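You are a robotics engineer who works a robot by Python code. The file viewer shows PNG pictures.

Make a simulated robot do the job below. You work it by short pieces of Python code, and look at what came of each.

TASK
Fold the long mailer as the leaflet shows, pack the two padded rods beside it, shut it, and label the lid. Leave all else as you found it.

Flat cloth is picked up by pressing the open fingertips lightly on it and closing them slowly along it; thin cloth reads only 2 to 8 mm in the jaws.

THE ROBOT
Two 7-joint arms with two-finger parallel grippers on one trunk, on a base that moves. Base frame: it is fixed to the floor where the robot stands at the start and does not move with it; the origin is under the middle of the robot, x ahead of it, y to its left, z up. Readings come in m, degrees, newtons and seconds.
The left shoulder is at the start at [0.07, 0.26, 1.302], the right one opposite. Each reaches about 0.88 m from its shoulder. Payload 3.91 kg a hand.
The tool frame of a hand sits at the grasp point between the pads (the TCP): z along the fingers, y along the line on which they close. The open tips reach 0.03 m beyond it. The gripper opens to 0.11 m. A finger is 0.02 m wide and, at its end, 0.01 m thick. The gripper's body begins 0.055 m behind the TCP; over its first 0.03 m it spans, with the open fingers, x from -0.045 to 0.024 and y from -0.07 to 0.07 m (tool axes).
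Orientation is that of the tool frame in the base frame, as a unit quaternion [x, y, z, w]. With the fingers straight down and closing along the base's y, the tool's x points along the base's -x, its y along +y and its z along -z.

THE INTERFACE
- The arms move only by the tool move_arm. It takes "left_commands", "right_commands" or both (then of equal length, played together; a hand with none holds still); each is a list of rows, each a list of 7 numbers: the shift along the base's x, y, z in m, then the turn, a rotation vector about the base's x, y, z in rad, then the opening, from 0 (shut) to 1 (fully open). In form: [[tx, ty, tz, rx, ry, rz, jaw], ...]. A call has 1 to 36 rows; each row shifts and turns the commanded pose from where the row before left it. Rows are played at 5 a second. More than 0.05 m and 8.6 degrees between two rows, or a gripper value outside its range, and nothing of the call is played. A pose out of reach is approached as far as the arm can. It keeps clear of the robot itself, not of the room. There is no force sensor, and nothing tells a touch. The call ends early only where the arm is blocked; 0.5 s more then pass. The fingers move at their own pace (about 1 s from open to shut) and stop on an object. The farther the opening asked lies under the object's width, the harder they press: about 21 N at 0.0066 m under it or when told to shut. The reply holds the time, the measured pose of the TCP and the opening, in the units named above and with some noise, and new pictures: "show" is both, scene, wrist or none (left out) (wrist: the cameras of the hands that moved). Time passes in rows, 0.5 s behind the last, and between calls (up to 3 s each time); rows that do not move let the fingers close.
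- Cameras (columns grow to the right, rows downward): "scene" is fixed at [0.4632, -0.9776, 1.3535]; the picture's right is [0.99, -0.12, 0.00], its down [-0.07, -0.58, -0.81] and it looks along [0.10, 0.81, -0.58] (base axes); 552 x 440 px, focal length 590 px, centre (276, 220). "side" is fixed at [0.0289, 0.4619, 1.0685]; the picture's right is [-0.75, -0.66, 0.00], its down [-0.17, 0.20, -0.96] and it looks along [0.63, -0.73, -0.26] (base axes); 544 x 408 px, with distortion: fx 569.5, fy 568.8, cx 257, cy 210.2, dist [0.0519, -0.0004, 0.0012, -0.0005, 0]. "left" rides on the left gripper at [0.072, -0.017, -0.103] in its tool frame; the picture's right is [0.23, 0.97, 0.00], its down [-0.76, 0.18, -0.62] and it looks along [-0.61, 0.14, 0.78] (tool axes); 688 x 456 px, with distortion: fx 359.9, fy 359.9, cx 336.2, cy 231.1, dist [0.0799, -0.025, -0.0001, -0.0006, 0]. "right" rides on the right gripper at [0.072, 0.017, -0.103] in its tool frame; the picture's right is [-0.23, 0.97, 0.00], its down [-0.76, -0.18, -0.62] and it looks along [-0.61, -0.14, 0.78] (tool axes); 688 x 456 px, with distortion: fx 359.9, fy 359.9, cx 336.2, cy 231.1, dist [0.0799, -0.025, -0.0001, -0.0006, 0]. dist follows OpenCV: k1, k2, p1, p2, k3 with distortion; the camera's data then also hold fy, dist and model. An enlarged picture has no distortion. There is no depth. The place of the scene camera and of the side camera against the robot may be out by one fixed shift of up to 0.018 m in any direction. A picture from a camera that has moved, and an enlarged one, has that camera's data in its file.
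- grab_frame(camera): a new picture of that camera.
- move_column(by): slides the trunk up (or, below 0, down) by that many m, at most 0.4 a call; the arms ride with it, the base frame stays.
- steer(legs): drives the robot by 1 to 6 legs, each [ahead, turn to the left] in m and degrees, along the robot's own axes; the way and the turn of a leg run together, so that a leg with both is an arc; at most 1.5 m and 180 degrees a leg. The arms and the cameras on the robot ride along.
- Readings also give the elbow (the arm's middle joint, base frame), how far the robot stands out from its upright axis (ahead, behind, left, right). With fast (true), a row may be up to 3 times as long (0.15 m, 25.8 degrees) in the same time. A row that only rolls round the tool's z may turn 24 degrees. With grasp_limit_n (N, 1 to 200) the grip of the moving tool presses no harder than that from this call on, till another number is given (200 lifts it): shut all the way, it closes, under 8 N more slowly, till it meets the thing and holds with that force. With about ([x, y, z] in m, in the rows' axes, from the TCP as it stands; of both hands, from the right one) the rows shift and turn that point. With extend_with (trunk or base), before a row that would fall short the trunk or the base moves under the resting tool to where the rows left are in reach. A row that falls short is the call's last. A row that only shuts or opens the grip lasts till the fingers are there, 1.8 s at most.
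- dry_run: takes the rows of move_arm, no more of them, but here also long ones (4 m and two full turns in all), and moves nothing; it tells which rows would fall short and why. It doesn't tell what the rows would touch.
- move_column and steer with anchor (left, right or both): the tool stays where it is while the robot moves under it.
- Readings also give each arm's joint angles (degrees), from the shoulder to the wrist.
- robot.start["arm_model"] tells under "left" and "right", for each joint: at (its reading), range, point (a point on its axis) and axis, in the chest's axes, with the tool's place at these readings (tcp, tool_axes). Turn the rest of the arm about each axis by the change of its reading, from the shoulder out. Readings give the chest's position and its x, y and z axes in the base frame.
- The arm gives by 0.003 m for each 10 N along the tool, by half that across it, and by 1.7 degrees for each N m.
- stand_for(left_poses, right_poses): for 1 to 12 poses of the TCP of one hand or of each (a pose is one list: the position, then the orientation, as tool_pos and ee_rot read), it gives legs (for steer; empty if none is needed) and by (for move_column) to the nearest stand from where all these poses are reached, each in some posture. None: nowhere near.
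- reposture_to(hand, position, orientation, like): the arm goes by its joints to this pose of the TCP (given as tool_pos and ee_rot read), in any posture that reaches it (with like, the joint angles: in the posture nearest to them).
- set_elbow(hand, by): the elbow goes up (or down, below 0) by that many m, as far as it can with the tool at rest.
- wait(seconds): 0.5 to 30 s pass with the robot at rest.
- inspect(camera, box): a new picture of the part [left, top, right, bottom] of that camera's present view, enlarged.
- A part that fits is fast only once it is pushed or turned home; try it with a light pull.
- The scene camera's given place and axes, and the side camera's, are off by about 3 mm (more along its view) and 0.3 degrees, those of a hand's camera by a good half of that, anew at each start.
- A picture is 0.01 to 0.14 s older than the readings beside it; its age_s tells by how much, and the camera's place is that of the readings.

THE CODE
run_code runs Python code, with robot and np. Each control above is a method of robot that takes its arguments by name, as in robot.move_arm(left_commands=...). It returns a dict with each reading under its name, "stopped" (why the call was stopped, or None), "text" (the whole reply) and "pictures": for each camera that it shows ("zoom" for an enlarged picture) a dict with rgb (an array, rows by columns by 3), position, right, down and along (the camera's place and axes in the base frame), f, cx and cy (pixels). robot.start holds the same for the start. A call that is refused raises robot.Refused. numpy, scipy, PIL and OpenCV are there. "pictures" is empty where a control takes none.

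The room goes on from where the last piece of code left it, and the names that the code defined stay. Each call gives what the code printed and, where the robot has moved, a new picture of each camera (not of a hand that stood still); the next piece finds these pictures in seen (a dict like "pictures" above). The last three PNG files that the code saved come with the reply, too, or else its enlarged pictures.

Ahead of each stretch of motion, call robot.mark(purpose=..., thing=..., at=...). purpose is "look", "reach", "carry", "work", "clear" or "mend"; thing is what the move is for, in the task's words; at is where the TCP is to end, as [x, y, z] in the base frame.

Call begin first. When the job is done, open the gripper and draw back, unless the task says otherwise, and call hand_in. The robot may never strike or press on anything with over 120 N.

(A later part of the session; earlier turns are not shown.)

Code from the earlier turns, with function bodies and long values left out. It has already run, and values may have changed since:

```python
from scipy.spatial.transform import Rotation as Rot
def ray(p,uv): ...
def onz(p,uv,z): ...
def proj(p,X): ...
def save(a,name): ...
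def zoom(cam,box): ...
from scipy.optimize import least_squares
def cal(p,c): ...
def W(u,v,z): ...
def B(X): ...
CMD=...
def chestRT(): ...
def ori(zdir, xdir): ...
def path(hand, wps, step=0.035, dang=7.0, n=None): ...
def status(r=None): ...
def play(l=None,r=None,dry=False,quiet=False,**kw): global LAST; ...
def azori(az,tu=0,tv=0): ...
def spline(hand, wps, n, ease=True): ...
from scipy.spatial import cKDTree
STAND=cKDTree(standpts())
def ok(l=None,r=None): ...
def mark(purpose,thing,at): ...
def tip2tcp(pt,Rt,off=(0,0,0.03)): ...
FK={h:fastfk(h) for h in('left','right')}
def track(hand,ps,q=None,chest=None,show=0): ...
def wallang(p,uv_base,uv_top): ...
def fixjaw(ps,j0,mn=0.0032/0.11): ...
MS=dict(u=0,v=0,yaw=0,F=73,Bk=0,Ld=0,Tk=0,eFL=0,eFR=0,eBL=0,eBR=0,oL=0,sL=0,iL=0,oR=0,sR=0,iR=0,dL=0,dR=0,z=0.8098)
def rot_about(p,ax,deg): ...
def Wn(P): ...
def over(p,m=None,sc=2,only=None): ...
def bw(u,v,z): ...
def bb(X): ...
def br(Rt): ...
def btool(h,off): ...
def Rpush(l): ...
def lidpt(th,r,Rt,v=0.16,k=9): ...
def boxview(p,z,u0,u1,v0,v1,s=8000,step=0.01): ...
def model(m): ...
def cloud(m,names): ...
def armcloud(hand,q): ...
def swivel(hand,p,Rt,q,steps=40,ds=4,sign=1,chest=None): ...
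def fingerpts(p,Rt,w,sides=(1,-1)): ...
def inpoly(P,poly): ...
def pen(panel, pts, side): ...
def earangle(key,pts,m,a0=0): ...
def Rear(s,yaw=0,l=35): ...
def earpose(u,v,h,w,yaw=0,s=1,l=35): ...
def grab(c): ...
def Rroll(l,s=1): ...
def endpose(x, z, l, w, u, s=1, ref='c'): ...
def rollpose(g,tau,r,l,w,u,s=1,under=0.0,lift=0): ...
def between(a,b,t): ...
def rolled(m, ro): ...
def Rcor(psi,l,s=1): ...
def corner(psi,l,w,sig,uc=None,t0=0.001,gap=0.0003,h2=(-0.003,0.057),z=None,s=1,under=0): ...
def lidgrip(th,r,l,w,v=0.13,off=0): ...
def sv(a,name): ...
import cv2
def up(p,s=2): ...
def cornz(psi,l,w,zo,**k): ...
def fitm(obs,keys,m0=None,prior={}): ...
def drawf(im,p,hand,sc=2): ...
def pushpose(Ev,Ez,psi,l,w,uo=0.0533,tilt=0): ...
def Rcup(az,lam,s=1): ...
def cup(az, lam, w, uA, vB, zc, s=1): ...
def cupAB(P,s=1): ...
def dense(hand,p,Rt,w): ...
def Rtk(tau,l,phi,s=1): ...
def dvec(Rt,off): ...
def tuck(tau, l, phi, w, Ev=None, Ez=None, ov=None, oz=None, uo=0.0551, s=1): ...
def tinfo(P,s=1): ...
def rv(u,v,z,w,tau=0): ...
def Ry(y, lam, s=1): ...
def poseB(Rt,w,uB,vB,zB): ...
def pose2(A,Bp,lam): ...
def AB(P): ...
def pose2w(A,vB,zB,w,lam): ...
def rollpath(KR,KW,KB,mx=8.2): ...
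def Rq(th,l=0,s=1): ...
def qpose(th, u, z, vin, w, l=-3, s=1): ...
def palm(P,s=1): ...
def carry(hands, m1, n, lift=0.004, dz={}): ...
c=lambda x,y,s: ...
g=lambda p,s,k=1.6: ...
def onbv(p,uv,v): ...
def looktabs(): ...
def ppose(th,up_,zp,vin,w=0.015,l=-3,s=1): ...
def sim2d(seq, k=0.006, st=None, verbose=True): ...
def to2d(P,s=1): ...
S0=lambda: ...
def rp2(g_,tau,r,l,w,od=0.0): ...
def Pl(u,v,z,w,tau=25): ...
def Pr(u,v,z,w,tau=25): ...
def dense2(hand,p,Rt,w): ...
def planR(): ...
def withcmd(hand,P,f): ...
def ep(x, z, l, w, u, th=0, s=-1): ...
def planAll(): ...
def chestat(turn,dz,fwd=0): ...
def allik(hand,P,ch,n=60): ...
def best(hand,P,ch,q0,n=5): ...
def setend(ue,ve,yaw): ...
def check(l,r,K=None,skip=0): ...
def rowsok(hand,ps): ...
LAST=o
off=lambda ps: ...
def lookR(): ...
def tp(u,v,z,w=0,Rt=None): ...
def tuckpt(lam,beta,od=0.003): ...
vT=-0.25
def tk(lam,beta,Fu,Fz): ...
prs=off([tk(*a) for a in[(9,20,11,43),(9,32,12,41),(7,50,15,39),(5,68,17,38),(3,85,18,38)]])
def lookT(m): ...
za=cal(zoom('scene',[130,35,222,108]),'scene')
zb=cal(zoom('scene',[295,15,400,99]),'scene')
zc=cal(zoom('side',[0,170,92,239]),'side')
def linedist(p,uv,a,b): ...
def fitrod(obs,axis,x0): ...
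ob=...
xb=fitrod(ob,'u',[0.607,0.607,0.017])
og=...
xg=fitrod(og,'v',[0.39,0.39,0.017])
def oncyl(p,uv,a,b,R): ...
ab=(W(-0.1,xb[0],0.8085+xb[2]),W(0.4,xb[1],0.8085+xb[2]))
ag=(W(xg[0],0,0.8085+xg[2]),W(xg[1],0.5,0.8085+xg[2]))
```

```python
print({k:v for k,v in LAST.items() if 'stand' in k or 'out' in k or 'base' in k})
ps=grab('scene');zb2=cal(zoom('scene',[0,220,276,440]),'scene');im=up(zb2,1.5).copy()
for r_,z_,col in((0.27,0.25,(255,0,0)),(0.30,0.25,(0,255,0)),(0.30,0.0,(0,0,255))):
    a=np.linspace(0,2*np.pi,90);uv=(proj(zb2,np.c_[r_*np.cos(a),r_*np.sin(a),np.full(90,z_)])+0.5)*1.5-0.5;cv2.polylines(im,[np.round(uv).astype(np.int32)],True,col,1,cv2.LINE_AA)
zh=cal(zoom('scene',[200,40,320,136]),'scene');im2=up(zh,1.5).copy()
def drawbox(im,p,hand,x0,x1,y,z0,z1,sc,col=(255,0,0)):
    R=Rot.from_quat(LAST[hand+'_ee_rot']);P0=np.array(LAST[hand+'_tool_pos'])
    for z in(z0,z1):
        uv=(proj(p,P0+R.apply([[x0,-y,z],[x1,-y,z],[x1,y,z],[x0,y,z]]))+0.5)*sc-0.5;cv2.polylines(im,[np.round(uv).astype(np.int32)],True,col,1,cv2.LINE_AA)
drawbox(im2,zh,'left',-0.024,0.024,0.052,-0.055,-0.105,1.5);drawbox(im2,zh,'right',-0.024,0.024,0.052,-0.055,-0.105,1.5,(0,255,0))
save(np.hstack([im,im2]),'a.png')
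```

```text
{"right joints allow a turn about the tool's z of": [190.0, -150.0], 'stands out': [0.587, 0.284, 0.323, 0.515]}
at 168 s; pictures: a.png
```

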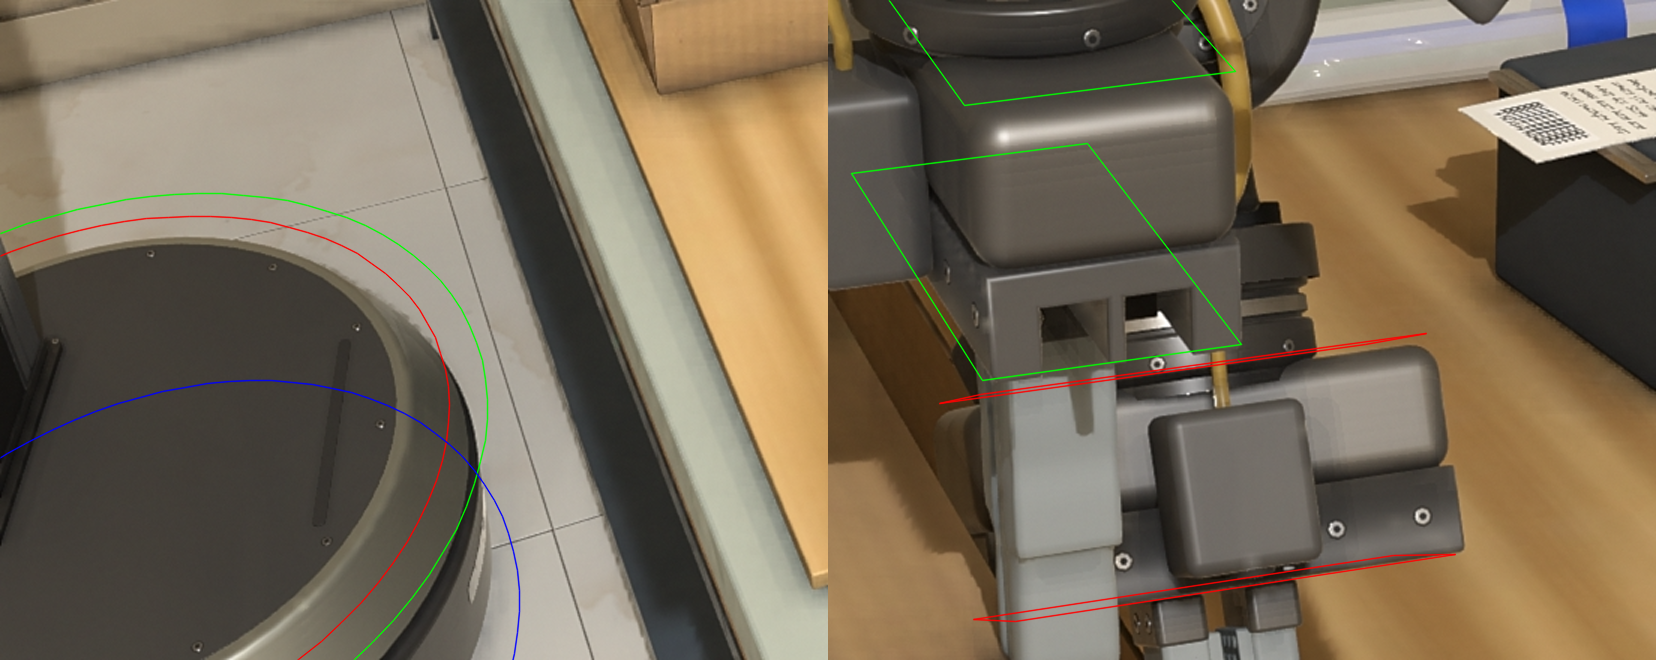

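```python
def hand3(hand,p,Rt,w):
    s=1 if hand=='left' else -1;L=[]
    for z in np.linspace(-0.055,-0.104,8):
        for y in np.linspace(-0.054,0.054,15):
            for x in np.linspace(-0.025,0.025,6): L.append([x,y,z])
        for y in np.linspace(-0.02,0.02,5): L.append([-0.045,y,z])
        if z>-0.075:
            for k in(1,-1): L+=[[x,k*max(0.054,w/2+0.016),z] for x in(-0.012,0.012)]
    for a in np.linspace(0,2*np.pi,16,endpoint=False):
        for z in np.linspace(-0.11,-0.24,9): L.append([0.046*np.cos(a),0.046*np.sin(a),z])
    for d in np.random.RandomState(0).randn(60,3): L.append(np.array([0.08,-0.019*s,-0.112])+d/np.linalg.norm(d)*0.023)
    return np.r_[p+Rt.apply(np.array(L)),fingerpts(p,Rt,w)]
dense2=hand3
MS.update(Bk=85,Ld=3,Tk=85,u=-0.0868,yaw=-0.75);ALL=cloud(MS,['F','Bk','Ld','Tk','e','o','s','i','d'])
def tw(u,v,z,Rt,w): return (tip2tcp(W(u,v,z),Rt),Rt,w/0.11)
RPK=Rroll(33,-1)
r=spline('right',[tp(-0.008,-0.258,0.185),tp(-0.03,-0.345,0.185,0,Rroll(18,-1)),tp(-0.066,-0.41,0.135,0,RPK)],7)
yb=np.degrees(np.arctan2(xb[1]-xb[0],0.5));RBL=azori(yb);UB=0.136;VB=xb[0]+(xb[1]-xb[0])*(UB+0.1)/0.5
pL=CMD['left'];l0=[(pL[0]+[0,0,0.0045],pL[1],0.03/0.11)]*2
Rm_=between(pL[1],RBL,0.55)
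l=l0+withcmd('left',l0[-1],lambda:spline('left',[Pl(0.058,-0.152,0.08,0.03),tw(0.02,0.27,0.925,between(pL[1],RBL,0.4),0.045),tw(0.11,0.53,0.915,between(pL[1],RBL,0.9),0.06),tw(UB,VB,0.875,RBL,0.06)],16));l=fixjaw(l,0)
check(l,r);print(rowsok('left',l),rowsok('right',r),track('left',l,show=6)[:3]);ok(l,r)
```

```text
1 L [ 0.054 -0.175  0.027] box 0.014 stand 0.14 | R [-0.008 -0.257  0.184] box 0.023 stand 0.17 | hands 0.087
2 L [ 0.054 -0.175  0.027] box 0.014 stand 0.14 | R [-0.012 -0.274  0.185] box 0.024 stand 0.18 | hands 0.112
3 L [ 0.056 -0.161  0.068] box 0.017 stand 0.15 | R [-0.02  -0.308  0.185] box 0.029 stand 0.19 | hands 0.144
4 L [ 0.06  -0.14   0.086] box 0.023 stand 0.15 | R [-0.029 -0.342  0.185] box 0.052 stand 0.19 | hands 0.198
5 L [ 0.066 -0.11   0.095] box 0.033 stand 0.14 | R [-0.038 -0.367  0.179] box 0.053 stand 0.20 | hands 0.255
6 L [ 0.073 -0.073  0.103] box 0.044 stand 0.13 | R [-0.051 -0.39   0.16 ] box 0.052 stand 0.21 | hands 0.319
7 L [ 0.082 -0.031  0.109] box 0.053 stand 0.13 | R [-0.066 -0.41   0.135] box 0.064 stand 0.23 | hands 0.387
8 L [0.091 0.013 0.113] box 0.059 stand 0.13 | R [-0.066 -0.41   0.135] box 0.064 stand 0.23 | hands 0.427
9 L [0.1   0.056 0.115] box 0.064 stand 0.15 | R [-0.066 -0.41   0.135] box 0.064 stand 0.23 | hands 0.466
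10 L [0.109 0.095 0.115] box 0.069 stand 0.17 | R [-0.066 -0.41   0.135] box 0.064 stand 0.23 | hands 0.503
11 L [0.119 0.133 0.115] box 0.072 stand 0.19 | R [-0.066 -0.41   0.135] box 0.064 stand 0.23 | hands 0.540
12 L [0.131 0.171 0.114] box 0.079 stand 0.21 | R [-0.066 -0.41   0.135] box 0.064 stand 0.23 | hands 0.576
13 L [0.144 0.209 0.113] box 0.088 stand 0.24 | R [-0.066 -0.41   0.135] box 0.064 stand 0.23 | hands 0.610
14 L [0.158 0.247 0.111] box 0.100 stand 0.27 | R [-0.066 -0.41   0.135] box 0.064 stand 0.23 | hands 0.644
15 L [0.172 0.284 0.109] box 0.112 stand 0.30 | R [-0.066 -0.41   0.135] box 0.064 stand 0.23 | hands 0.679
16 L [0.185 0.321 0.107] box 0.132 stand 0.33 | R [-0.066 -0.41   0.135] box 0.064 stand 0.23 | hands 0.713
17 L [0.196 0.356 0.103] box 0.147 stand 0.36 | R [-0.066 -0.41   0.135] box 0.064 stand 0.23 | hands 0.746
18 L [0.207 0.39  0.087] box 0.157 stand 0.39 | R [-0.066 -0.41   0.135] box 0.064 stand 0.23 | hands 0.779
19 L [0.217 0.423 0.065] box 0.173 stand 0.42 | R [-0.066 -0.41   0.135] box 0.064 stand 0.23 | hands 0.812
1 [ 79.  -6. -93.  70. -60.  -7.  83.] 0.0 elb [-0.06  0.37  1.13] stand 0.128
7 [ 90.  13. -90.  90. -70.   3.  69.] 0.0 elb [-0.02  0.49  1.2 ] stand 0.114
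13 [  98.   36. -101.   94.  -77.   13.   13.] 0.0 elb [-0.04  0.64  1.24] stand 0.223
19 [  99.   47. -117.   74.  -72.   11.  -49.] 0.0 elb [-0.07  0.71  1.23] stand 0.407
(np.float64(0.0441), np.float64(6.5)) (np.float64(0.0384), np.float64(6.1)) (np.float64(3.1685073120422666e-05), np.float64(6.101872097130581), np.float64(11.462662182948351))
19 rows: every row is in reach
at 168 s; pictures: scene, side
```

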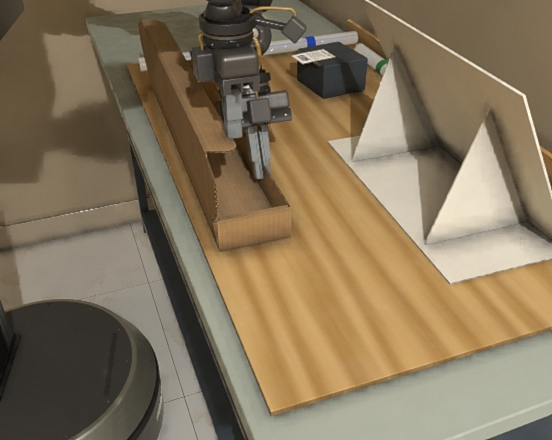

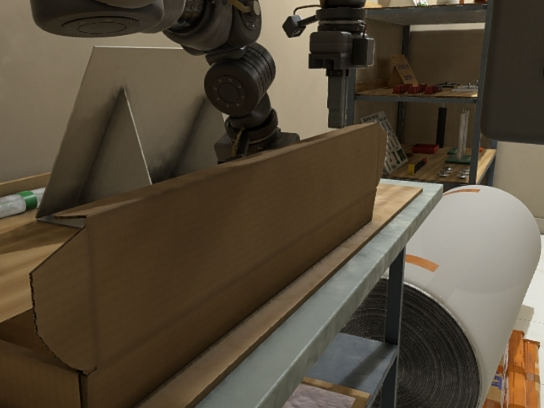

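```python
c0,Rc0=chestRT();RR=0.016;GD=0.006
def rodpose(C,Rt,w=0): return (np.array(C)-Rt.apply([0,0,0.03-GD]),Rt,w/0.11)
def Rplace(th,tv=0,cam=-1):
    a=np.radians(th);z=np.array([-np.sin(a),0,-np.cos(a)]);b=np.radians(tv);z=z*np.cos(b)+np.array([0,-np.sin(b),0]);return ori(z,[0,cam,0])
def turnP(P,deg): Rz=Rot.from_rotvec([0,0,np.radians(deg)]);return (Rz.apply(P[0]),Rz*P[1],P[2])
qb=track('left',l)[3][-1]
for TURN in(-25,-32,-40):
  for dz in(0,-0.08):
    pre=rodpose(bw(0.08,0,0.92),br(Rplace(20)));g0=rodpose(W(UB,VB,0.8244),RBL);g1=rodpose(W(UB,VB,0.90),RBL)
    cr=withcmd('left',g0,lambda:spline('left',[g1,turnP(pre,-TURN)],12));E,M_,D,Q=track('left',cr,qb);s_='carry %.3f %d %s'%(E,M_,np.round(Q[-1]).astype(int))
    ch=chestat(TURN,dz);pl_=[pre]+[rodpose(bw(u,0,0.8098+z),br(Rplace(th))) for u,z,th in((0.04,0.09,26),(0.012,0.068,30),(-0.018,0.02,30))]
    E,M_,D,Q=track('left',[pre]*3+pl_,Q[-1],ch);s_+=' | place %.3f %d %s'%(E,M_,np.round(Q[-1]).astype(int));print(TURN,dz,s_)
    for th,tv in((-15,0),(-25,0),(-25,15),(-30,0)):
        gg=rodpose(W(0.386,0.2475,0.8244),Rplace(th,tv));up2=(gg[0]+[0,0,0.06],gg[1],0)
        go=withcmd('left',pl_[-1],lambda:spline('left',[pl_[1],rodpose(W(0.15,0.23,0.93),Rplace(0)),up2,gg],14));E,M_,D,Q2=track('left',go,Q[-1],ch)
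        print('    green',th,tv,'%.3f %d'%(E,M_),np.round(Q2[-1]).astype(int),'elb',np.round(B(ch[0]+ch[1].apply(FK['left'](Q2[-1])[2][3])),2),'stand %.3f'%min(STAND.query(hand3('left',p,R,0.045))[0].min() for p,R,j in go))
```

```text
-25 0 carry 0.000 9 [ 102   38 -111  102  -71   26  -79] | place 0.000 13 [  87   37 -110  108  -60   20  -72]
    green -15 0 0.021 1 [  79   17 -146    5  -45   45 -120] elb [0.03 0.3  1.11] stand 0.005
    green -25 0 0.000 10 [  85   25 -132   28  -46   15 -121] elb [0.05 0.34 1.15] stand 0.005
    green -25 15 0.000 10 [  86   38 -123   43  -34   12 -125] elb [0.07 0.42 1.16] stand 0.005
    green -30 0 0.000 10 [  87   30 -130   41  -43    2 -118] elb [0.06 0.37 1.17] stand 0.004
-25 -0.08 carry 0.000 9 [ 102   38 -111  102  -71   26  -79] | place 0.000 7 [  96   39 -106  114  -65   27  -65]
    green -15 0 0.022 3 [  94   23 -143   26  -51   36 -121] elb [0.05 0.33 1.12] stand 0.005
    green -25 0 0.000 3 [  96   29 -131   38  -53   12 -122] elb [0.06 0.36 1.14] stand 0.005
    green -25 15 0.000 3 [  96   41 -123   50  -42   11 -126] elb [0.07 0.44 1.14] stand 0.005
    green -30 0 0.000 3 [  97   33 -130   49  -50    2 -118] elb [0.06 0.39 1.15] stand 0.004
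-32 0 carry 0.000 9 [ 103   49 -112  110  -71   23  -75] | place 0.000 13 [  88   47 -112  115  -58   17  -69]
    green -15 0 0.000 6 [  83   29 -141   17  -48   36 -123] elb [0.06 0.3  1.14] stand 0.005
    green -25 0 0.000 8 [  89   41 -127   46  -47    3 -120] elb [0.08 0.37 1.18] stand 0.005
    green -25 15 0.000 8 [  88   52 -121   55  -34    6 -126] elb [0.09 0.44 1.18] stand 0.005
    green -30 0 0.000 8 [  90   44 -127   54  -44   -6 -117] elb [0.09 0.39 1.18] stand 0.004
-32 -0.08 carry 0.000 9 [ 103   49 -112  110  -71   23  -75] | place 0.000 6 [  97   49 -108  122  -63   24  -62]
    green -15 0 0.000 2 [  95   33 -136   26  -59   29 -130] elb [0.08 0.32 1.13] stand 0.005
    green -25 0 0.000 2 [ 101   43 -131   53  -53    4 -119] elb [0.09 0.39 1.16] stand 0.005
    green -25 15 0.000 2 [ 100   54 -125   61  -42    6 -125] elb [0.09 0.46 1.15] stand 0.005
    green -30 0 0.000 2 [ 102   46 -131   60  -51   -4 -116] elb [0.09 0.4  1.16] stand 0.004
-40 0 carry 0.000 9 [ 106   62 -114  118  -72   21  -73] | place 0.000 11 [  89   58 -116  122  -56   13  -67]
    green -15 0 0.000 3 [  88   50 -126   39  -54   16 -128] elb [0.1  0.34 1.18] stand 0.005
    green -25 0 0.000 3 [  91   57 -125   58  -48   -4 -120] elb [0.1  0.39 1.19] stand 0.005
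    green -25 15 0.000 3 [  89   67 -122   64  -33    2 -126] elb [0.1  0.45 1.18] stand 0.005
    green -30 0 0.000 3 [  92   59 -125   64  -45  -12 -118] elb [0.1  0.4  1.19] stand 0.004
-40 -0.08 carry 0.000 9 [ 106   62 -114  118  -72   21  -73] | place 0.000 3 [  99   61 -111  129  -62   22  -60]
    green -15 0 0.000 1 [ 104   51 -139   48  -56   19 -123] elb [0.1  0.36 1.16] stand 0.005
    green -25 0 0.000 1 [ 109   57 -139   64  -52    1 -116] elb [0.1  0.4  1.17] stand 0.005
    green -25 15 0.000 1 [ 110   68 -136   70  -40    4 -123] elb [0.09 0.46 1.16] stand 0.005
    green -30 0 0.000 1 [ 110   59 -140   70  -50   -7 -114] elb [0.1  0.41 1.17] stand 0.004
at 168 s; pictures: none, as the robot has not moved
```

```python
l=[tuple(CMD['left'])]+l
mark('reach','blue padded rod',l[-1][0]);play(l,r)
def drawrod(im,p,a,b,R,sc,col=(0,255,255)):
    e=(b-a)/np.linalg.norm(b-a);pts=np.linspace(a,b,40);
    for sg in(1,-1):
        n=np.cross(e,pts-p['position']);n/=np.linalg.norm(n,axis=1)[:,None];Q=pts+sg*R*n;c_=Q-p['position'];gd=(c_@p['along'])>0.55*np.linalg.norm(c_,axis=1)
        if gd.sum()>1: cv2.polylines(im,[np.round((proj(p,Q[gd])+0.5)*sc-0.5).astype(np.int32)],False,col,1,cv2.LINE_AA)
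    n1=np.cross(e,[0,0,1]);n1/=np.linalg.norm(n1);n2=np.cross(e,n1);t=np.linspace(0,2*np.pi,40)
    for q in(a,b):
        Q=q+R*(np.outer(np.cos(t),n1)+np.outer(np.sin(t),n2));c_=Q-p['position']
        if ((c_@p['along'])>0.55*np.linalg.norm(c_,axis=1)).all(): cv2.polylines(im,[np.round((proj(p,Q)+0.5)*sc-0.5).astype(np.int32)],True,col,1,cv2.LINE_AA)
    return im
pl=grab('left');Ab=(W(-0.147,0.6068,0.8244),W(0.4175,0.612,0.8244))
save(drawf(drawrod(up(pl,2),pl,*Ab,0.016,2),pl,'left'),'a.png')
zs=cal(zoom('scene',[160,110,340,254]),'scene');zd=cal(zoom('side',[0,170,280,380]),'side');save(np.hstack([over(zs,MS,1.5,['Tk','Ld','Bk','F','oR','dR'])[:615],over(zd,MS,1.5,['Tk','Ld','Bk','F','oL','dL'])]),'b.png')
```

```text
left box [0.1355 0.6096 0.9044] err(mm,box) [-0.5  0.2 -0.6] rot [-0.2  0.1 -0.2] w 0.0604 q [102.6, 45.9, -123.9, 76.2, -67.8, 14.5, -46.4] elb [-0.07    0.7036  1.2467]
right box [-0.1603 -0.2345  0.9686] err(mm,box) [-2.   1.3 -1.4] rot [-0.1 -0.1 -0.1] w 0.0001 q [112.0, 63.9, -124.2, 92.7, -64.5, 40.3, -70.2] elb [-0.4072 -0.3501  1.2573]
t 172.2 stopped None chest [0.0011, 0.0016, 1.2021]
at 172 s; pictures: scene, right, left, side, a.png, b.png
```

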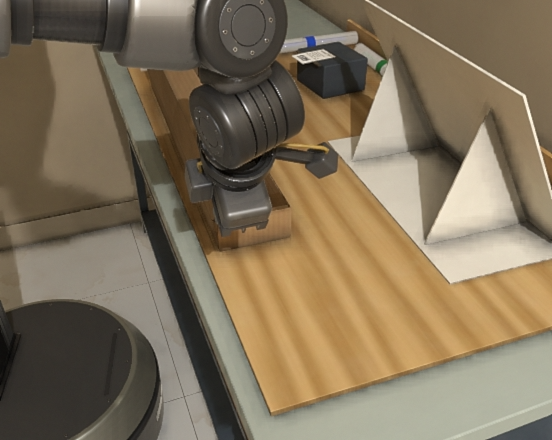

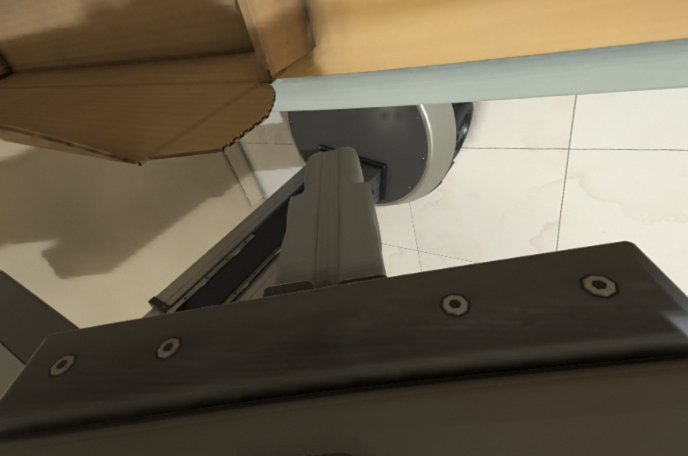

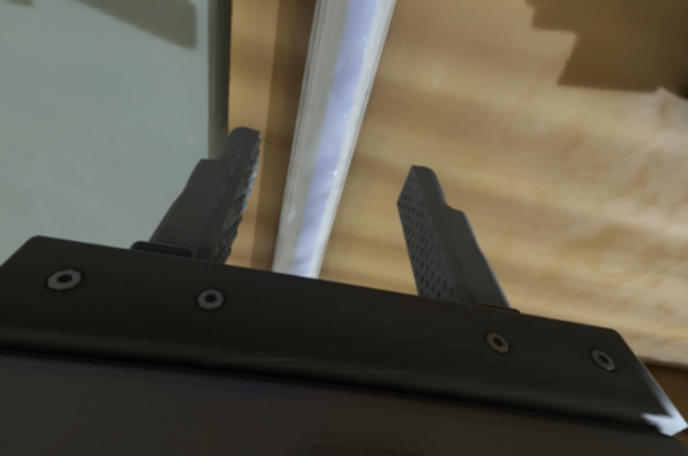

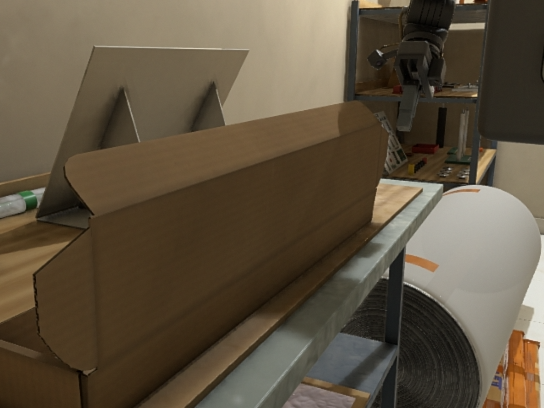

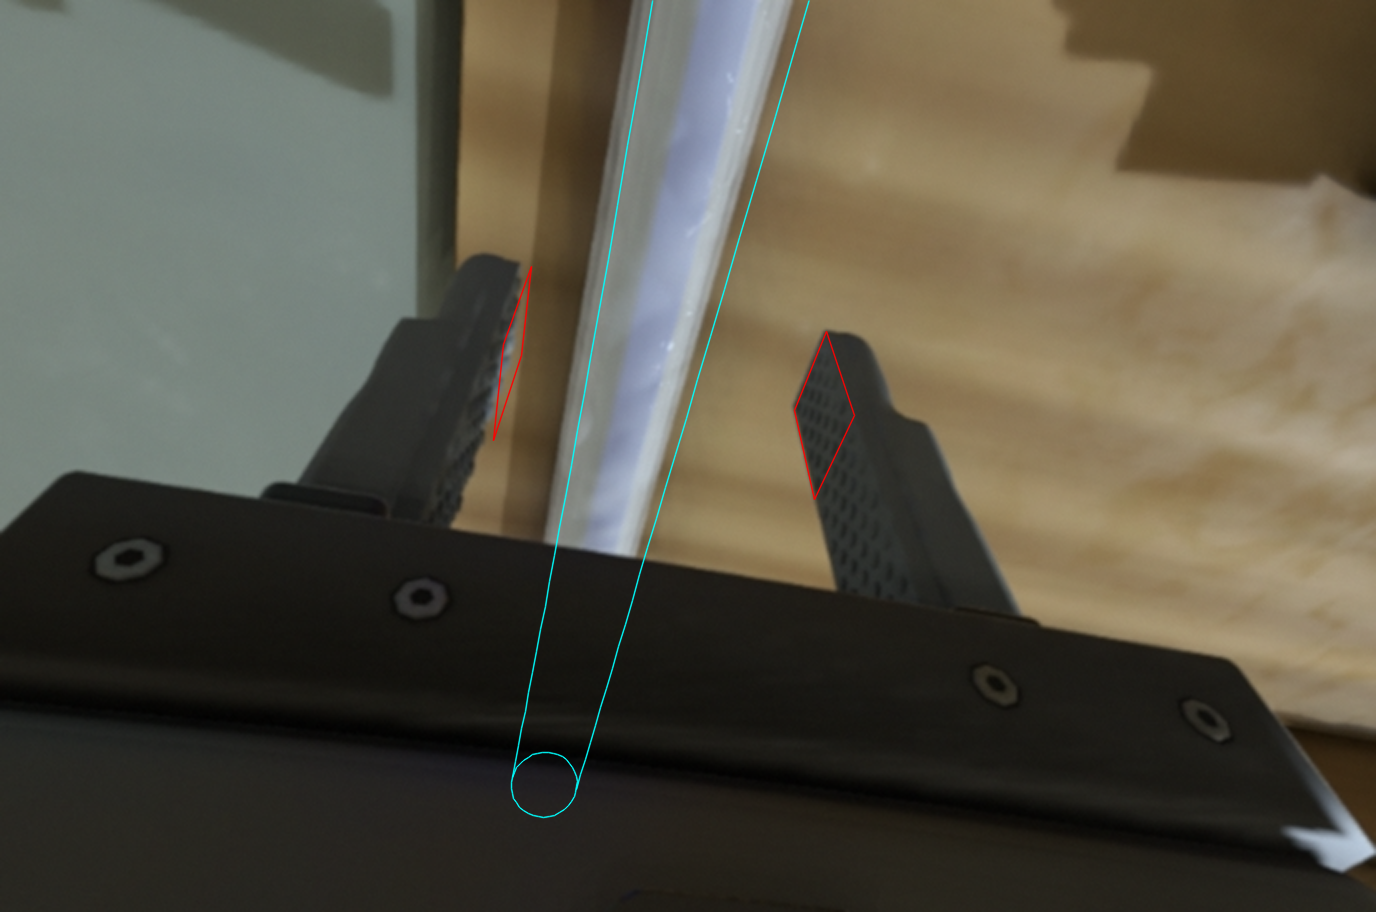

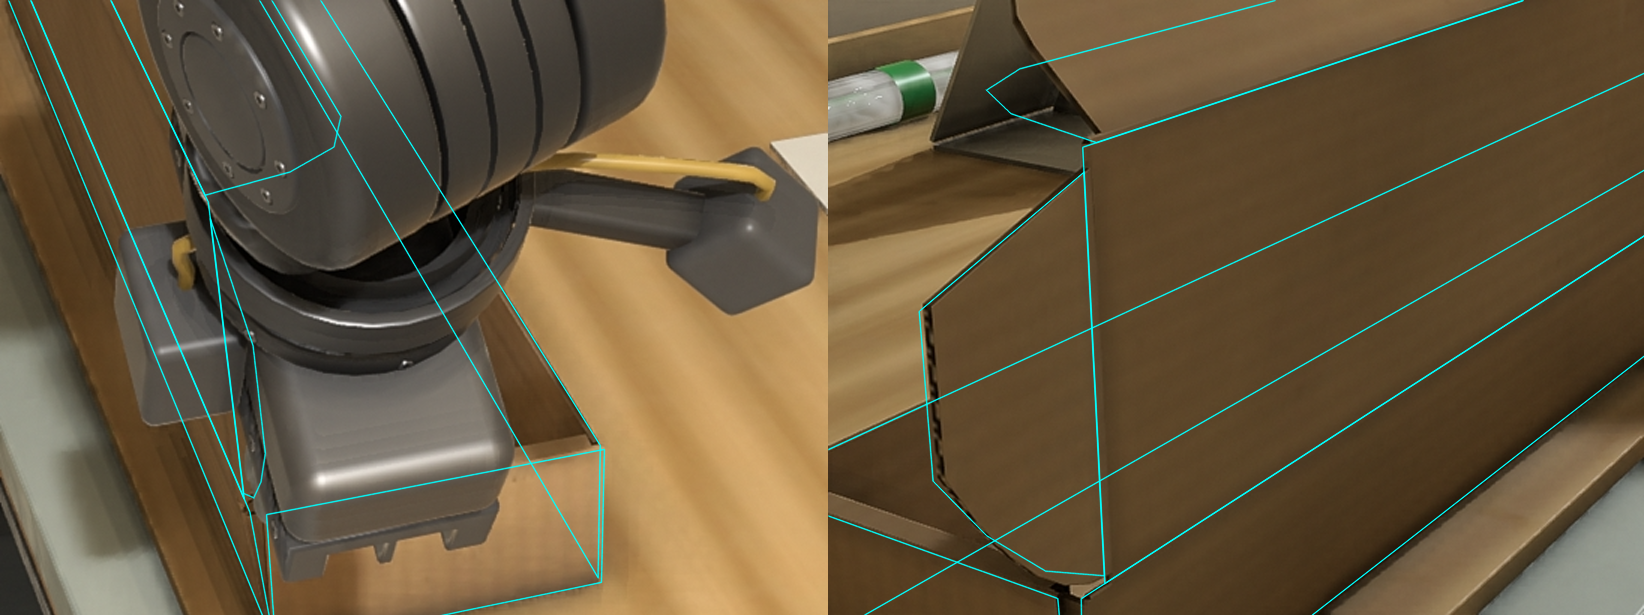

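```python
MS.update(Tk=49,Ld=2);VB2=VB+0.0025
G0=rodpose(W(UB+0.0005,VB2,0.8246),RBL,0.046)
l=path('left',[(G0[0]+[0,0,0.018],RBL,0.052/0.11,1),G0+(1,),(G0[0],RBL,0,1)])
mark('reach','blue padded rod',G0[0]);play(l)
pl=grab('left');save(drawf(drawrod(up(pl,2),pl,W(-0.147,0.6093,0.8244),W(0.4175,0.6145,0.8244),0.016,2),pl,'left'),'a.png')
```

```text
left box [0.1372 0.6124 0.8499] err(mm,box) [0.7 0.5 1.3] rot [-0.1  0.1 -0.1] w 0.0336 q [96.0, 44.5, -125.6, 72.7, -61.0, 13.2, -46.6] elb [-0.0602  0.6965  1.2161]
right box [-0.1604 -0.2346  0.9685] err(mm,box) [-2.   1.2 -1.5] rot [-0.1 -0.1 -0.1] w 0.0001 q [111.6, 63.8, -124.2, 92.7, -64.1, 40.2, -70.3] elb [-0.4052 -0.3494  1.2552]
t 173.9 stopped None chest [-0.0001, -0.0002, 1.2056]
at 174 s; pictures: scene, left, side, a.png
```

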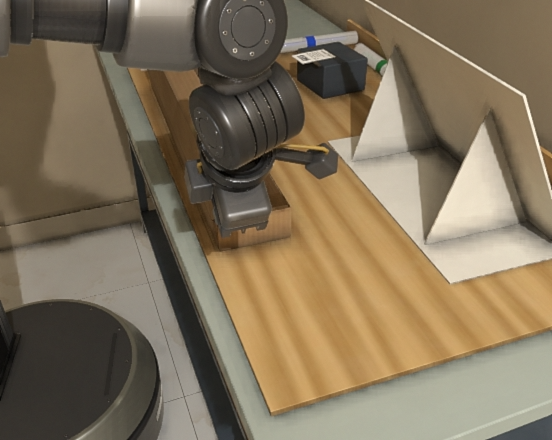

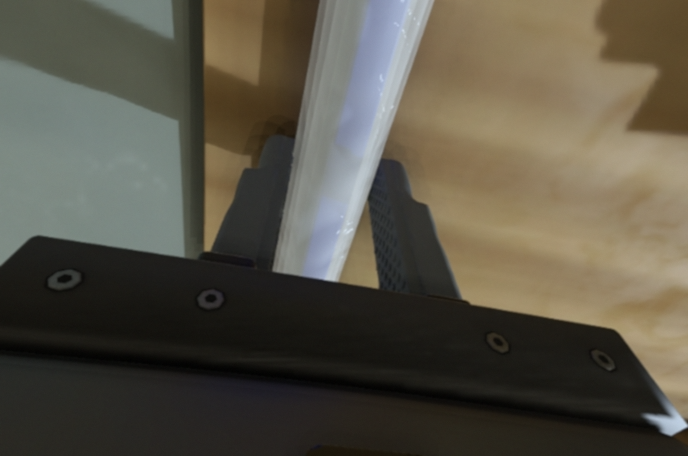

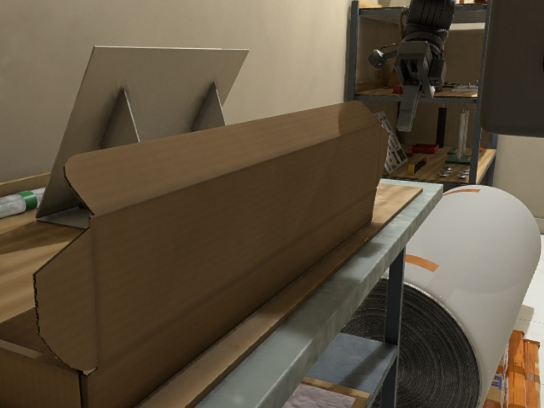

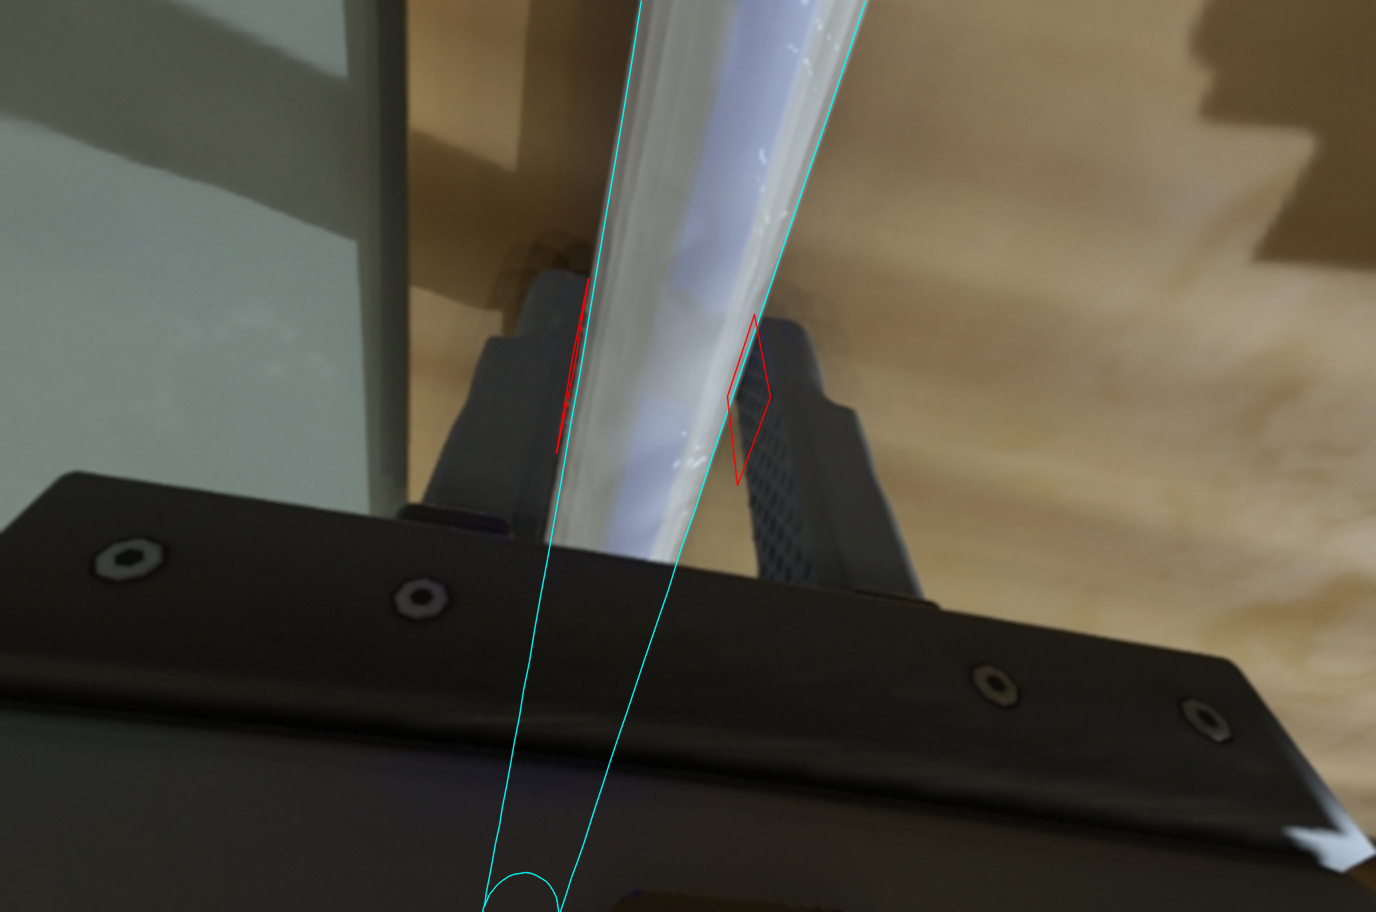

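```python
RR=0.017
mark('carry','blue padded rod',bw(-0.018,0,0.85))
p0=CMD['left'][0].copy();play(path('left',[(p0+[0,0,0.02],None,0,1),(p0+[0,0,0.06],None,0,1)]))
def rodends(L=0.2823,o=0,gd=0.0056):
    R=Rot.from_quat(LAST['left_ee_rot']);P0=np.array(LAST['left_tool_pos']);return P0+R.apply([o-L,0,0.03-gd]),P0+R.apply([o+L,0,0.03-gd])
zb=cal(zoom('scene',[280,0,385,84]),'scene');pl=grab('left')
save(np.hstack([drawrod(up(zb,1.5),zb,*rodends(),RR,1.5),drawrod(up(pl,1.448),pl,*rodends(),RR,1.448)[:660]]),'a.png')
```

```text
left box [0.135  0.6114 0.9097] err(mm,box) [-1.5 -0.6  1.1] rot [-0.1  0.  -0.1] w 0.0336 q [102.4, 46.5, -121.8, 75.8, -69.9, 13.9, -47.5] elb [-0.0726  0.7116  1.2437]
right box [-0.1607 -0.2348  0.9685] err(mm,box) [-2.4  1.  -1.5] rot [ 0.1 -0.1 -0.1] w 0.0001 q [112.2, 63.9, -124.2, 92.7, -64.7, 40.4, -70.2] elb [-0.4069 -0.3469  1.2548]
t 174.8 stopped None chest [-0.0013, -0.0003, 1.2015]
at 175 s; pictures: scene, left, side, a.png
```

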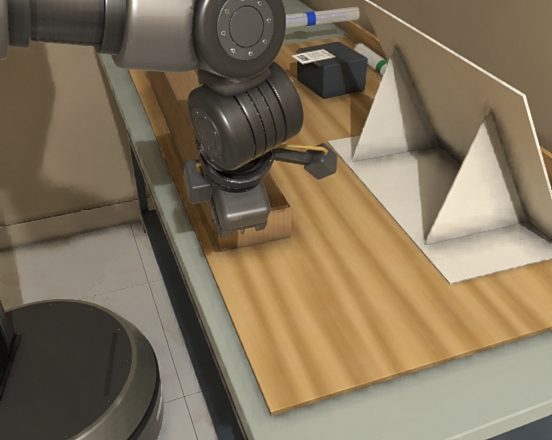

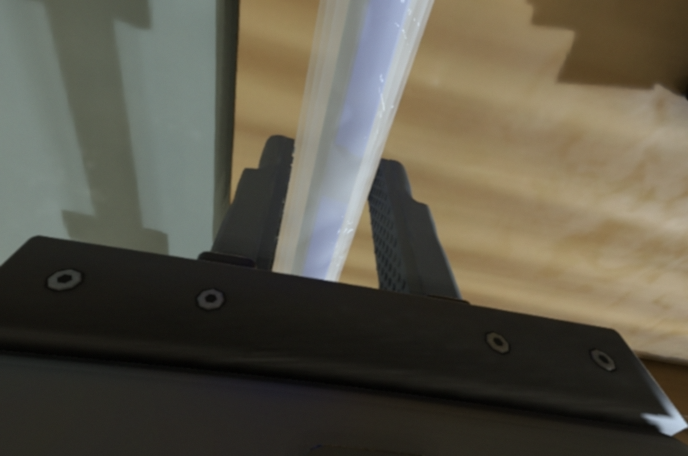

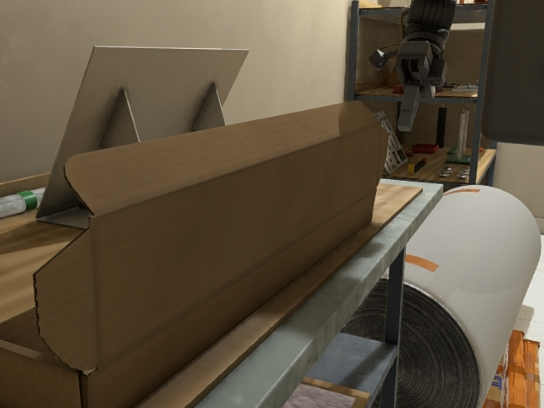

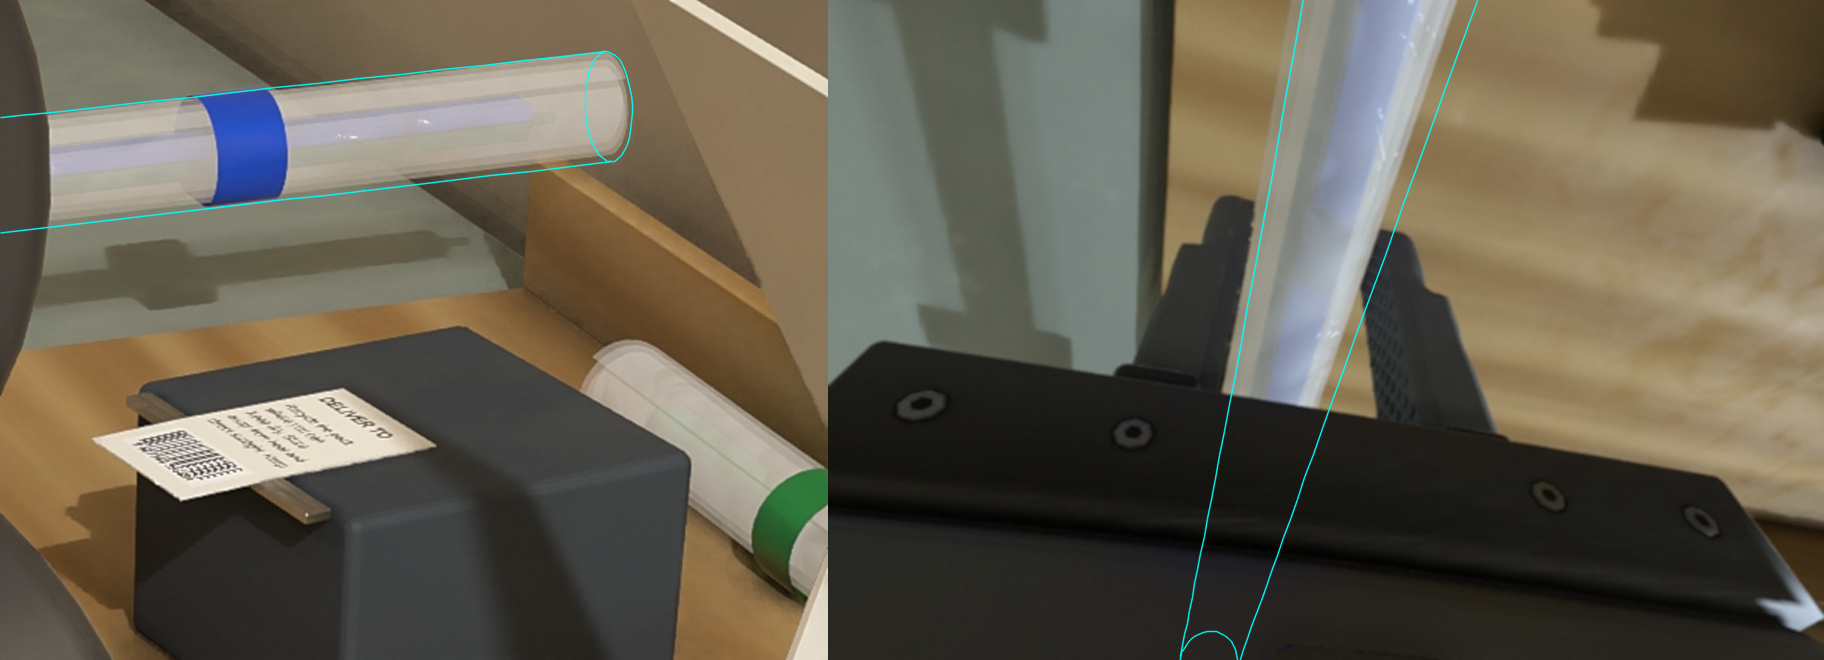

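```python
TURN=-25;GD=0.0056
ALL=cloud(MS,['F','Bk','Ld','Tk','e','o','s','i','d'])
gx=np.meshgrid(np.linspace(0,1,15),np.linspace(0,1,15),np.linspace(0.81,0.885,8));d0=np.array([0.15,0.425]);du=np.array([0.142,0.022]);dv=np.array([0.018,-0.117])
DISP=cKDTree([W(*(d0+a*du+b*dv),z) for a,b,z in zip(*[x.ravel() for x in gx])])
def rodpts(P,L=0.283): return P[0]+P[1].apply(np.c_[np.linspace(-L,L,80),np.zeros(80),np.full(80,0.03-GD)])
def rodcheck(ps,w=0.034,ev=1):
    for i,P in enumerate(ps):
        if i%ev and i<len(ps)-1: continue
        X=rodpts(P);T_=np.array([B(x) for x in X[[0,-1]]]);H=hand3('left',P[0],P[1],max(w,P[2]*0.11))
        print(i+1,np.round(T_.ravel(),3),'rod: box %.3f disp %.3f stand %.3f'%tuple(K.query(X)[0].min()-RR for K in(ALL,DISP,STAND)),'| hand: box %.3f disp %.3f stand %.3f'%tuple(K.query(H)[0].min() for K in(ALL,DISP,STAND)))
pre=rodpose(bw(0.075,0,0.92),br(Rplace(20)));pt=turnP(pre,-TURN);Rm_=between(RBL,pt[1],0.3)
cr=spline('left',[rodpose(W(0.11,0.59,0.922),Rm_),pt],11)
rodcheck(cr);print('turn');rodcheck([turnP(pt,a) for a in np.linspace(0,TURN-3,8)])
print('right',[round(ALL.query(hand3('right',*turnP(CMD['right'],a)[:2],0))[0].min(),3) for a in(0,-5,-12,-25)]);print(rowsok('left',cr));ok(cr)
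```

```text
1 [-0.151  0.635  0.905  0.412  0.581  0.895] rod: box 0.086 disp 0.129 stand 0.441 | hand: box 0.174 disp 0.154 stand 0.423
2 [-0.155  0.658  0.922  0.4    0.545  0.905] rod: box 0.105 disp 0.103 stand 0.411 | hand: box 0.167 disp 0.153 stand 0.418
3 [-0.157  0.678  0.933  0.383  0.508  0.91 ] rod: box 0.119 disp 0.073 stand 0.372 | hand: box 0.157 disp 0.149 stand 0.412
4 [-0.157  0.695  0.936  0.362  0.47   0.908] rod: box 0.128 disp 0.038 stand 0.330 | hand: box 0.144 disp 0.143 stand 0.405
5 [-0.156  0.708  0.937  0.336  0.429  0.908] rod: box 0.120 disp 0.009 stand 0.285 | hand: box 0.128 disp 0.138 stand 0.395
6 [-0.154  0.715  0.937  0.305  0.386  0.908] rod: box 0.105 disp 0.006 stand 0.237 | hand: box 0.110 disp 0.133 stand 0.381
7 [-0.151  0.717  0.936  0.271  0.341  0.909] rod: box 0.087 disp 0.007 stand 0.190 | hand: box 0.091 disp 0.131 stand 0.353
8 [-0.148  0.714  0.934  0.232  0.295  0.91 ] rod: box 0.068 disp 0.010 stand 0.146 | hand: box 0.076 disp 0.125 stand 0.324
9 [-0.144  0.705  0.93   0.19   0.249  0.913] rod: box 0.051 disp 0.017 stand 0.113 | hand: box 0.067 disp 0.120 stand 0.293
10 [-0.14   0.691  0.926  0.145  0.202  0.916] rod: box 0.043 disp 0.064 stand 0.103 | hand: box 0.060 disp 0.122 stand 0.262
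11 [-0.136  0.671  0.92   0.096  0.155  0.92 ] rod: box 0.041 disp 0.116 stand 0.110 | hand: box 0.051 disp 0.127 stand 0.232
turn
1 [-0.136  0.671  0.92   0.096  0.155  0.92 ] rod: box 0.041 disp 0.116 stand 0.110 | hand: box 0.051 disp 0.127 stand 0.232
2 [-0.11   0.643  0.92   0.086  0.112  0.92 ] rod: box 0.041 disp 0.132 stand 0.086 | hand: box 0.055 disp 0.125 stand 0.192
3 [-0.086  0.614  0.92   0.072  0.07   0.92 ] rod: box 0.041 disp 0.145 stand 0.081 | hand: box 0.059 disp 0.126 stand 0.155
4 [-0.064  0.583  0.92   0.056  0.029  0.92 ] rod: box 0.041 disp 0.155 stand 0.097 | hand: box 0.059 disp 0.129 stand 0.123
5 [-0.044  0.55   0.92   0.037 -0.01   0.92 ] rod: box 0.041 disp 0.161 stand 0.121 | hand: box 0.059 disp 0.133 stand 0.099
6 [-0.027  0.516  0.92   0.015 -0.049  0.92 ] rod: box 0.041 disp 0.156 stand 0.141 | hand: box 0.059 disp 0.141 stand 0.089
7 [-0.011  0.481  0.92  -0.009 -0.085  0.92 ] rod: box 0.044 disp 0.148 stand 0.158 | hand: box 0.059 disp 0.160 stand 0.086
8 [ 0.001  0.444  0.92  -0.036 -0.12   0.92 ] rod: box 0.041 disp 0.137 stand 0.172 | hand: box 0.056 disp 0.188 stand 0.078
right [np.float64(0.064), np.float64(0.103), np.float64(0.168), np.float64(0.297)]
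(np.float64(0.0395), np.float64(6.3))
11 rows: every row is in reach
at 175 s; pictures: scene, side
```

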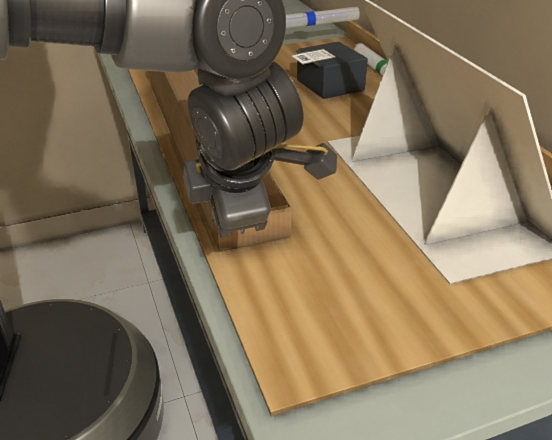

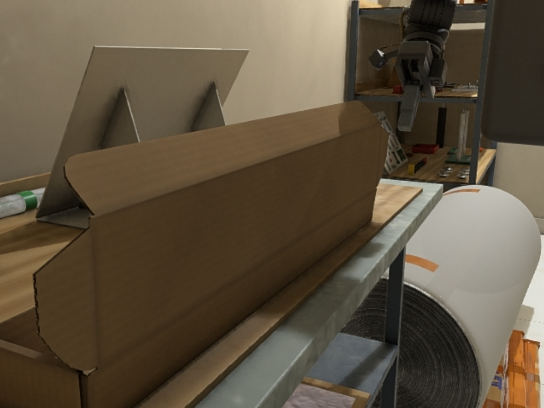

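```python
pre=rodpose(bw(0.075,0,0.925),br(Rplace(20)));pt=turnP(pre,-TURN)
rel=(pt[1]*RBL.inv());xa=pt[1].apply([1,0,0]);x0=RBL.apply([1,0,0]);dyaw=np.degrees(np.arctan2(np.cross(x0,xa)[2],x0@xa));rl=((Rot.from_rotvec([0,0,np.radians(dyaw)])*RBL).inv()*pt[1]).as_rotvec();print(dyaw,np.degrees(rl))
Rc_=lambda t:Rot.from_rotvec([0,0,np.radians(dyaw*t)])*RBL*Rot.from_rotvec(rl*t)
cr=spline('left',[rodpose(W(0.115,0.595,0.94),Rc_(0.25)),rodpose(W(0.065,0.53,0.942),Rc_(0.62)),pt],11)
rodcheck(cr);print(rowsok('left',cr))
def resync():
    for h in('left','right'): CMD[h]=[np.array(LAST[h+'_tool_pos']),Rot.from_quat(LAST[h+'_ee_rot']),CMD[h][2]]
if ok(cr):
    play(cr)
    E0={h:np.array(LAST[h+'_tool_pos'])-CMD[h][0] for h in CMD}
    LAST=robot.steer(legs=[[0,TURN]]);resync();status();print(LAST['text'][-700:])
    ps=grab('scene');zs=cal(zoom('scene',[150,20,410,227]),'scene');save(drawrod(over(zs,MS,2,['F','oR','oL','Tk']),zs,*rodends(),RR,2,(255,0,255)),'a.png')
```

```text
-66.28654693875191 [-20.   0.  -0.]
1 [-0.152  0.636  0.914  0.411  0.58   0.912] rod: box 0.086 disp 0.130 stand 0.441 | hand: box 0.177 disp 0.158 stand 0.423
2 [-0.156  0.659  0.935  0.398  0.543  0.934] rod: box 0.105 disp 0.109 stand 0.411 | hand: box 0.173 disp 0.158 stand 0.418
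3 [-0.157  0.679  0.941  0.381  0.505  0.94 ] rod: box 0.120 disp 0.082 stand 0.372 | hand: box 0.164 disp 0.154 stand 0.412
4 [-0.157  0.695  0.943  0.359  0.463  0.939] rod: box 0.127 disp 0.052 stand 0.327 | hand: box 0.150 disp 0.148 stand 0.403
5 [-0.156  0.705  0.943  0.333  0.419  0.94 ] rod: box 0.124 disp 0.038 stand 0.279 | hand: box 0.134 disp 0.140 stand 0.391
6 [-0.153  0.712  0.943  0.302  0.375  0.941] rod: box 0.111 disp 0.039 stand 0.229 | hand: box 0.118 disp 0.136 stand 0.376
7 [-0.149  0.714  0.943  0.268  0.332  0.941] rod: box 0.096 disp 0.039 stand 0.182 | hand: box 0.104 disp 0.134 stand 0.350
8 [-0.146  0.711  0.942  0.23   0.288  0.938] rod: box 0.079 disp 0.037 stand 0.138 | hand: box 0.091 disp 0.126 stand 0.321
9 [-0.143  0.703  0.938  0.189  0.244  0.934] rod: box 0.063 disp 0.037 stand 0.105 | hand: box 0.080 disp 0.122 stand 0.291
10 [-0.139  0.69   0.932  0.144  0.2    0.93 ] rod: box 0.052 disp 0.071 stand 0.097 | hand: box 0.070 disp 0.126 stand 0.260
11 [-0.136  0.671  0.925  0.096  0.155  0.925] rod: box 0.046 disp 0.117 stand 0.111 | hand: box 0.055 disp 0.131 stand 0.231
(np.float64(0.0388), np.float64(6.4))
11 rows: every row is in reach
left box [-0.0136  0.4161  0.9498] err(mm,box) [-1.  -0.6  1.9] rot [-0.1  0.2  0.1] w 0.0336 q [104.7, 38.0, -114.2, 104.6, -67.8, 27.1, -76.1] elb [-0.0487  0.6561  1.2705]
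right box [-0.1605 -0.235   0.9683] err(mm,box) [-2.1  0.8 -1.7] rot [ 0.1 -0.1 -0.1] w 0.0001 q [112.2, 63.9, -124.2, 92.8, -64.8, 40.4, -70.2] elb [-0.4069 -0.3469  1.2548]
t 177.5 stopped None chest [-0.001, -0.0005, 1.201]
left box [-0.0014  0.1889  0.9484] err(mm,box) [0. 0. 0.] rot [0. 0. 0.] w 0.0336 q [104.8, 37.8, -114.2, 104.5, -68.0, 27.1, -76.2] elb [0.0659 0.4184 1.2682]
right box [-0.4124 -0.3395  0.9688] err(mm,box) [0. 0. 0.] rot [0. 0. 0.] w 0.0001 q [112.1, 63.8, -124.1, 92.6, -64.8, 40.4, -70.3] elb [-0.6865 -0.3352  1.2551]
t 179.3 stopped None chest [0.0009, 0.0004, 1.2009]
eft_tool_pos: [0.5291, 0.0246, 0.9484]
left_ee_rot: [0.765, -0.62, -0.111, 0.135]
left_gripper_width: 0.0336
left_joint angles: [104.8, 37.8, -114.2, 104.5, -68.0, 27.1, -76.2]
left_elbow: [0.5439, 0.2633, 1.2682]
right_tool_pos: [0.2454, -0.5817, 0.9688]
right_ee_rot: [0.953, -0.109, 0.033, -0.281]
right_gripper_width: 0.0001
right_joint angles: [112.1, 63.8, -124.1, 92.6, -64.8, 40.4, -70.3]
right_elbow: [-0.0229, -0.6383, 1.2551]
trunk travel left (down, up): [-0.711, 0.229]
robot x, y, heading: [0.0004, -0.0002, -25.2]
stands out: [0.582, 0.284, 0.549, 0.663]
chest position: [0.0009, 0.0004, 1.2009]
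chest axes: [[0.9063, -0.4227, -0.0003], [0.4227, 0.9063, -0.001], [0.0007, 0.0007, 1.0]]
at 179 s; pictures: scene, right, left, side, a.png
```

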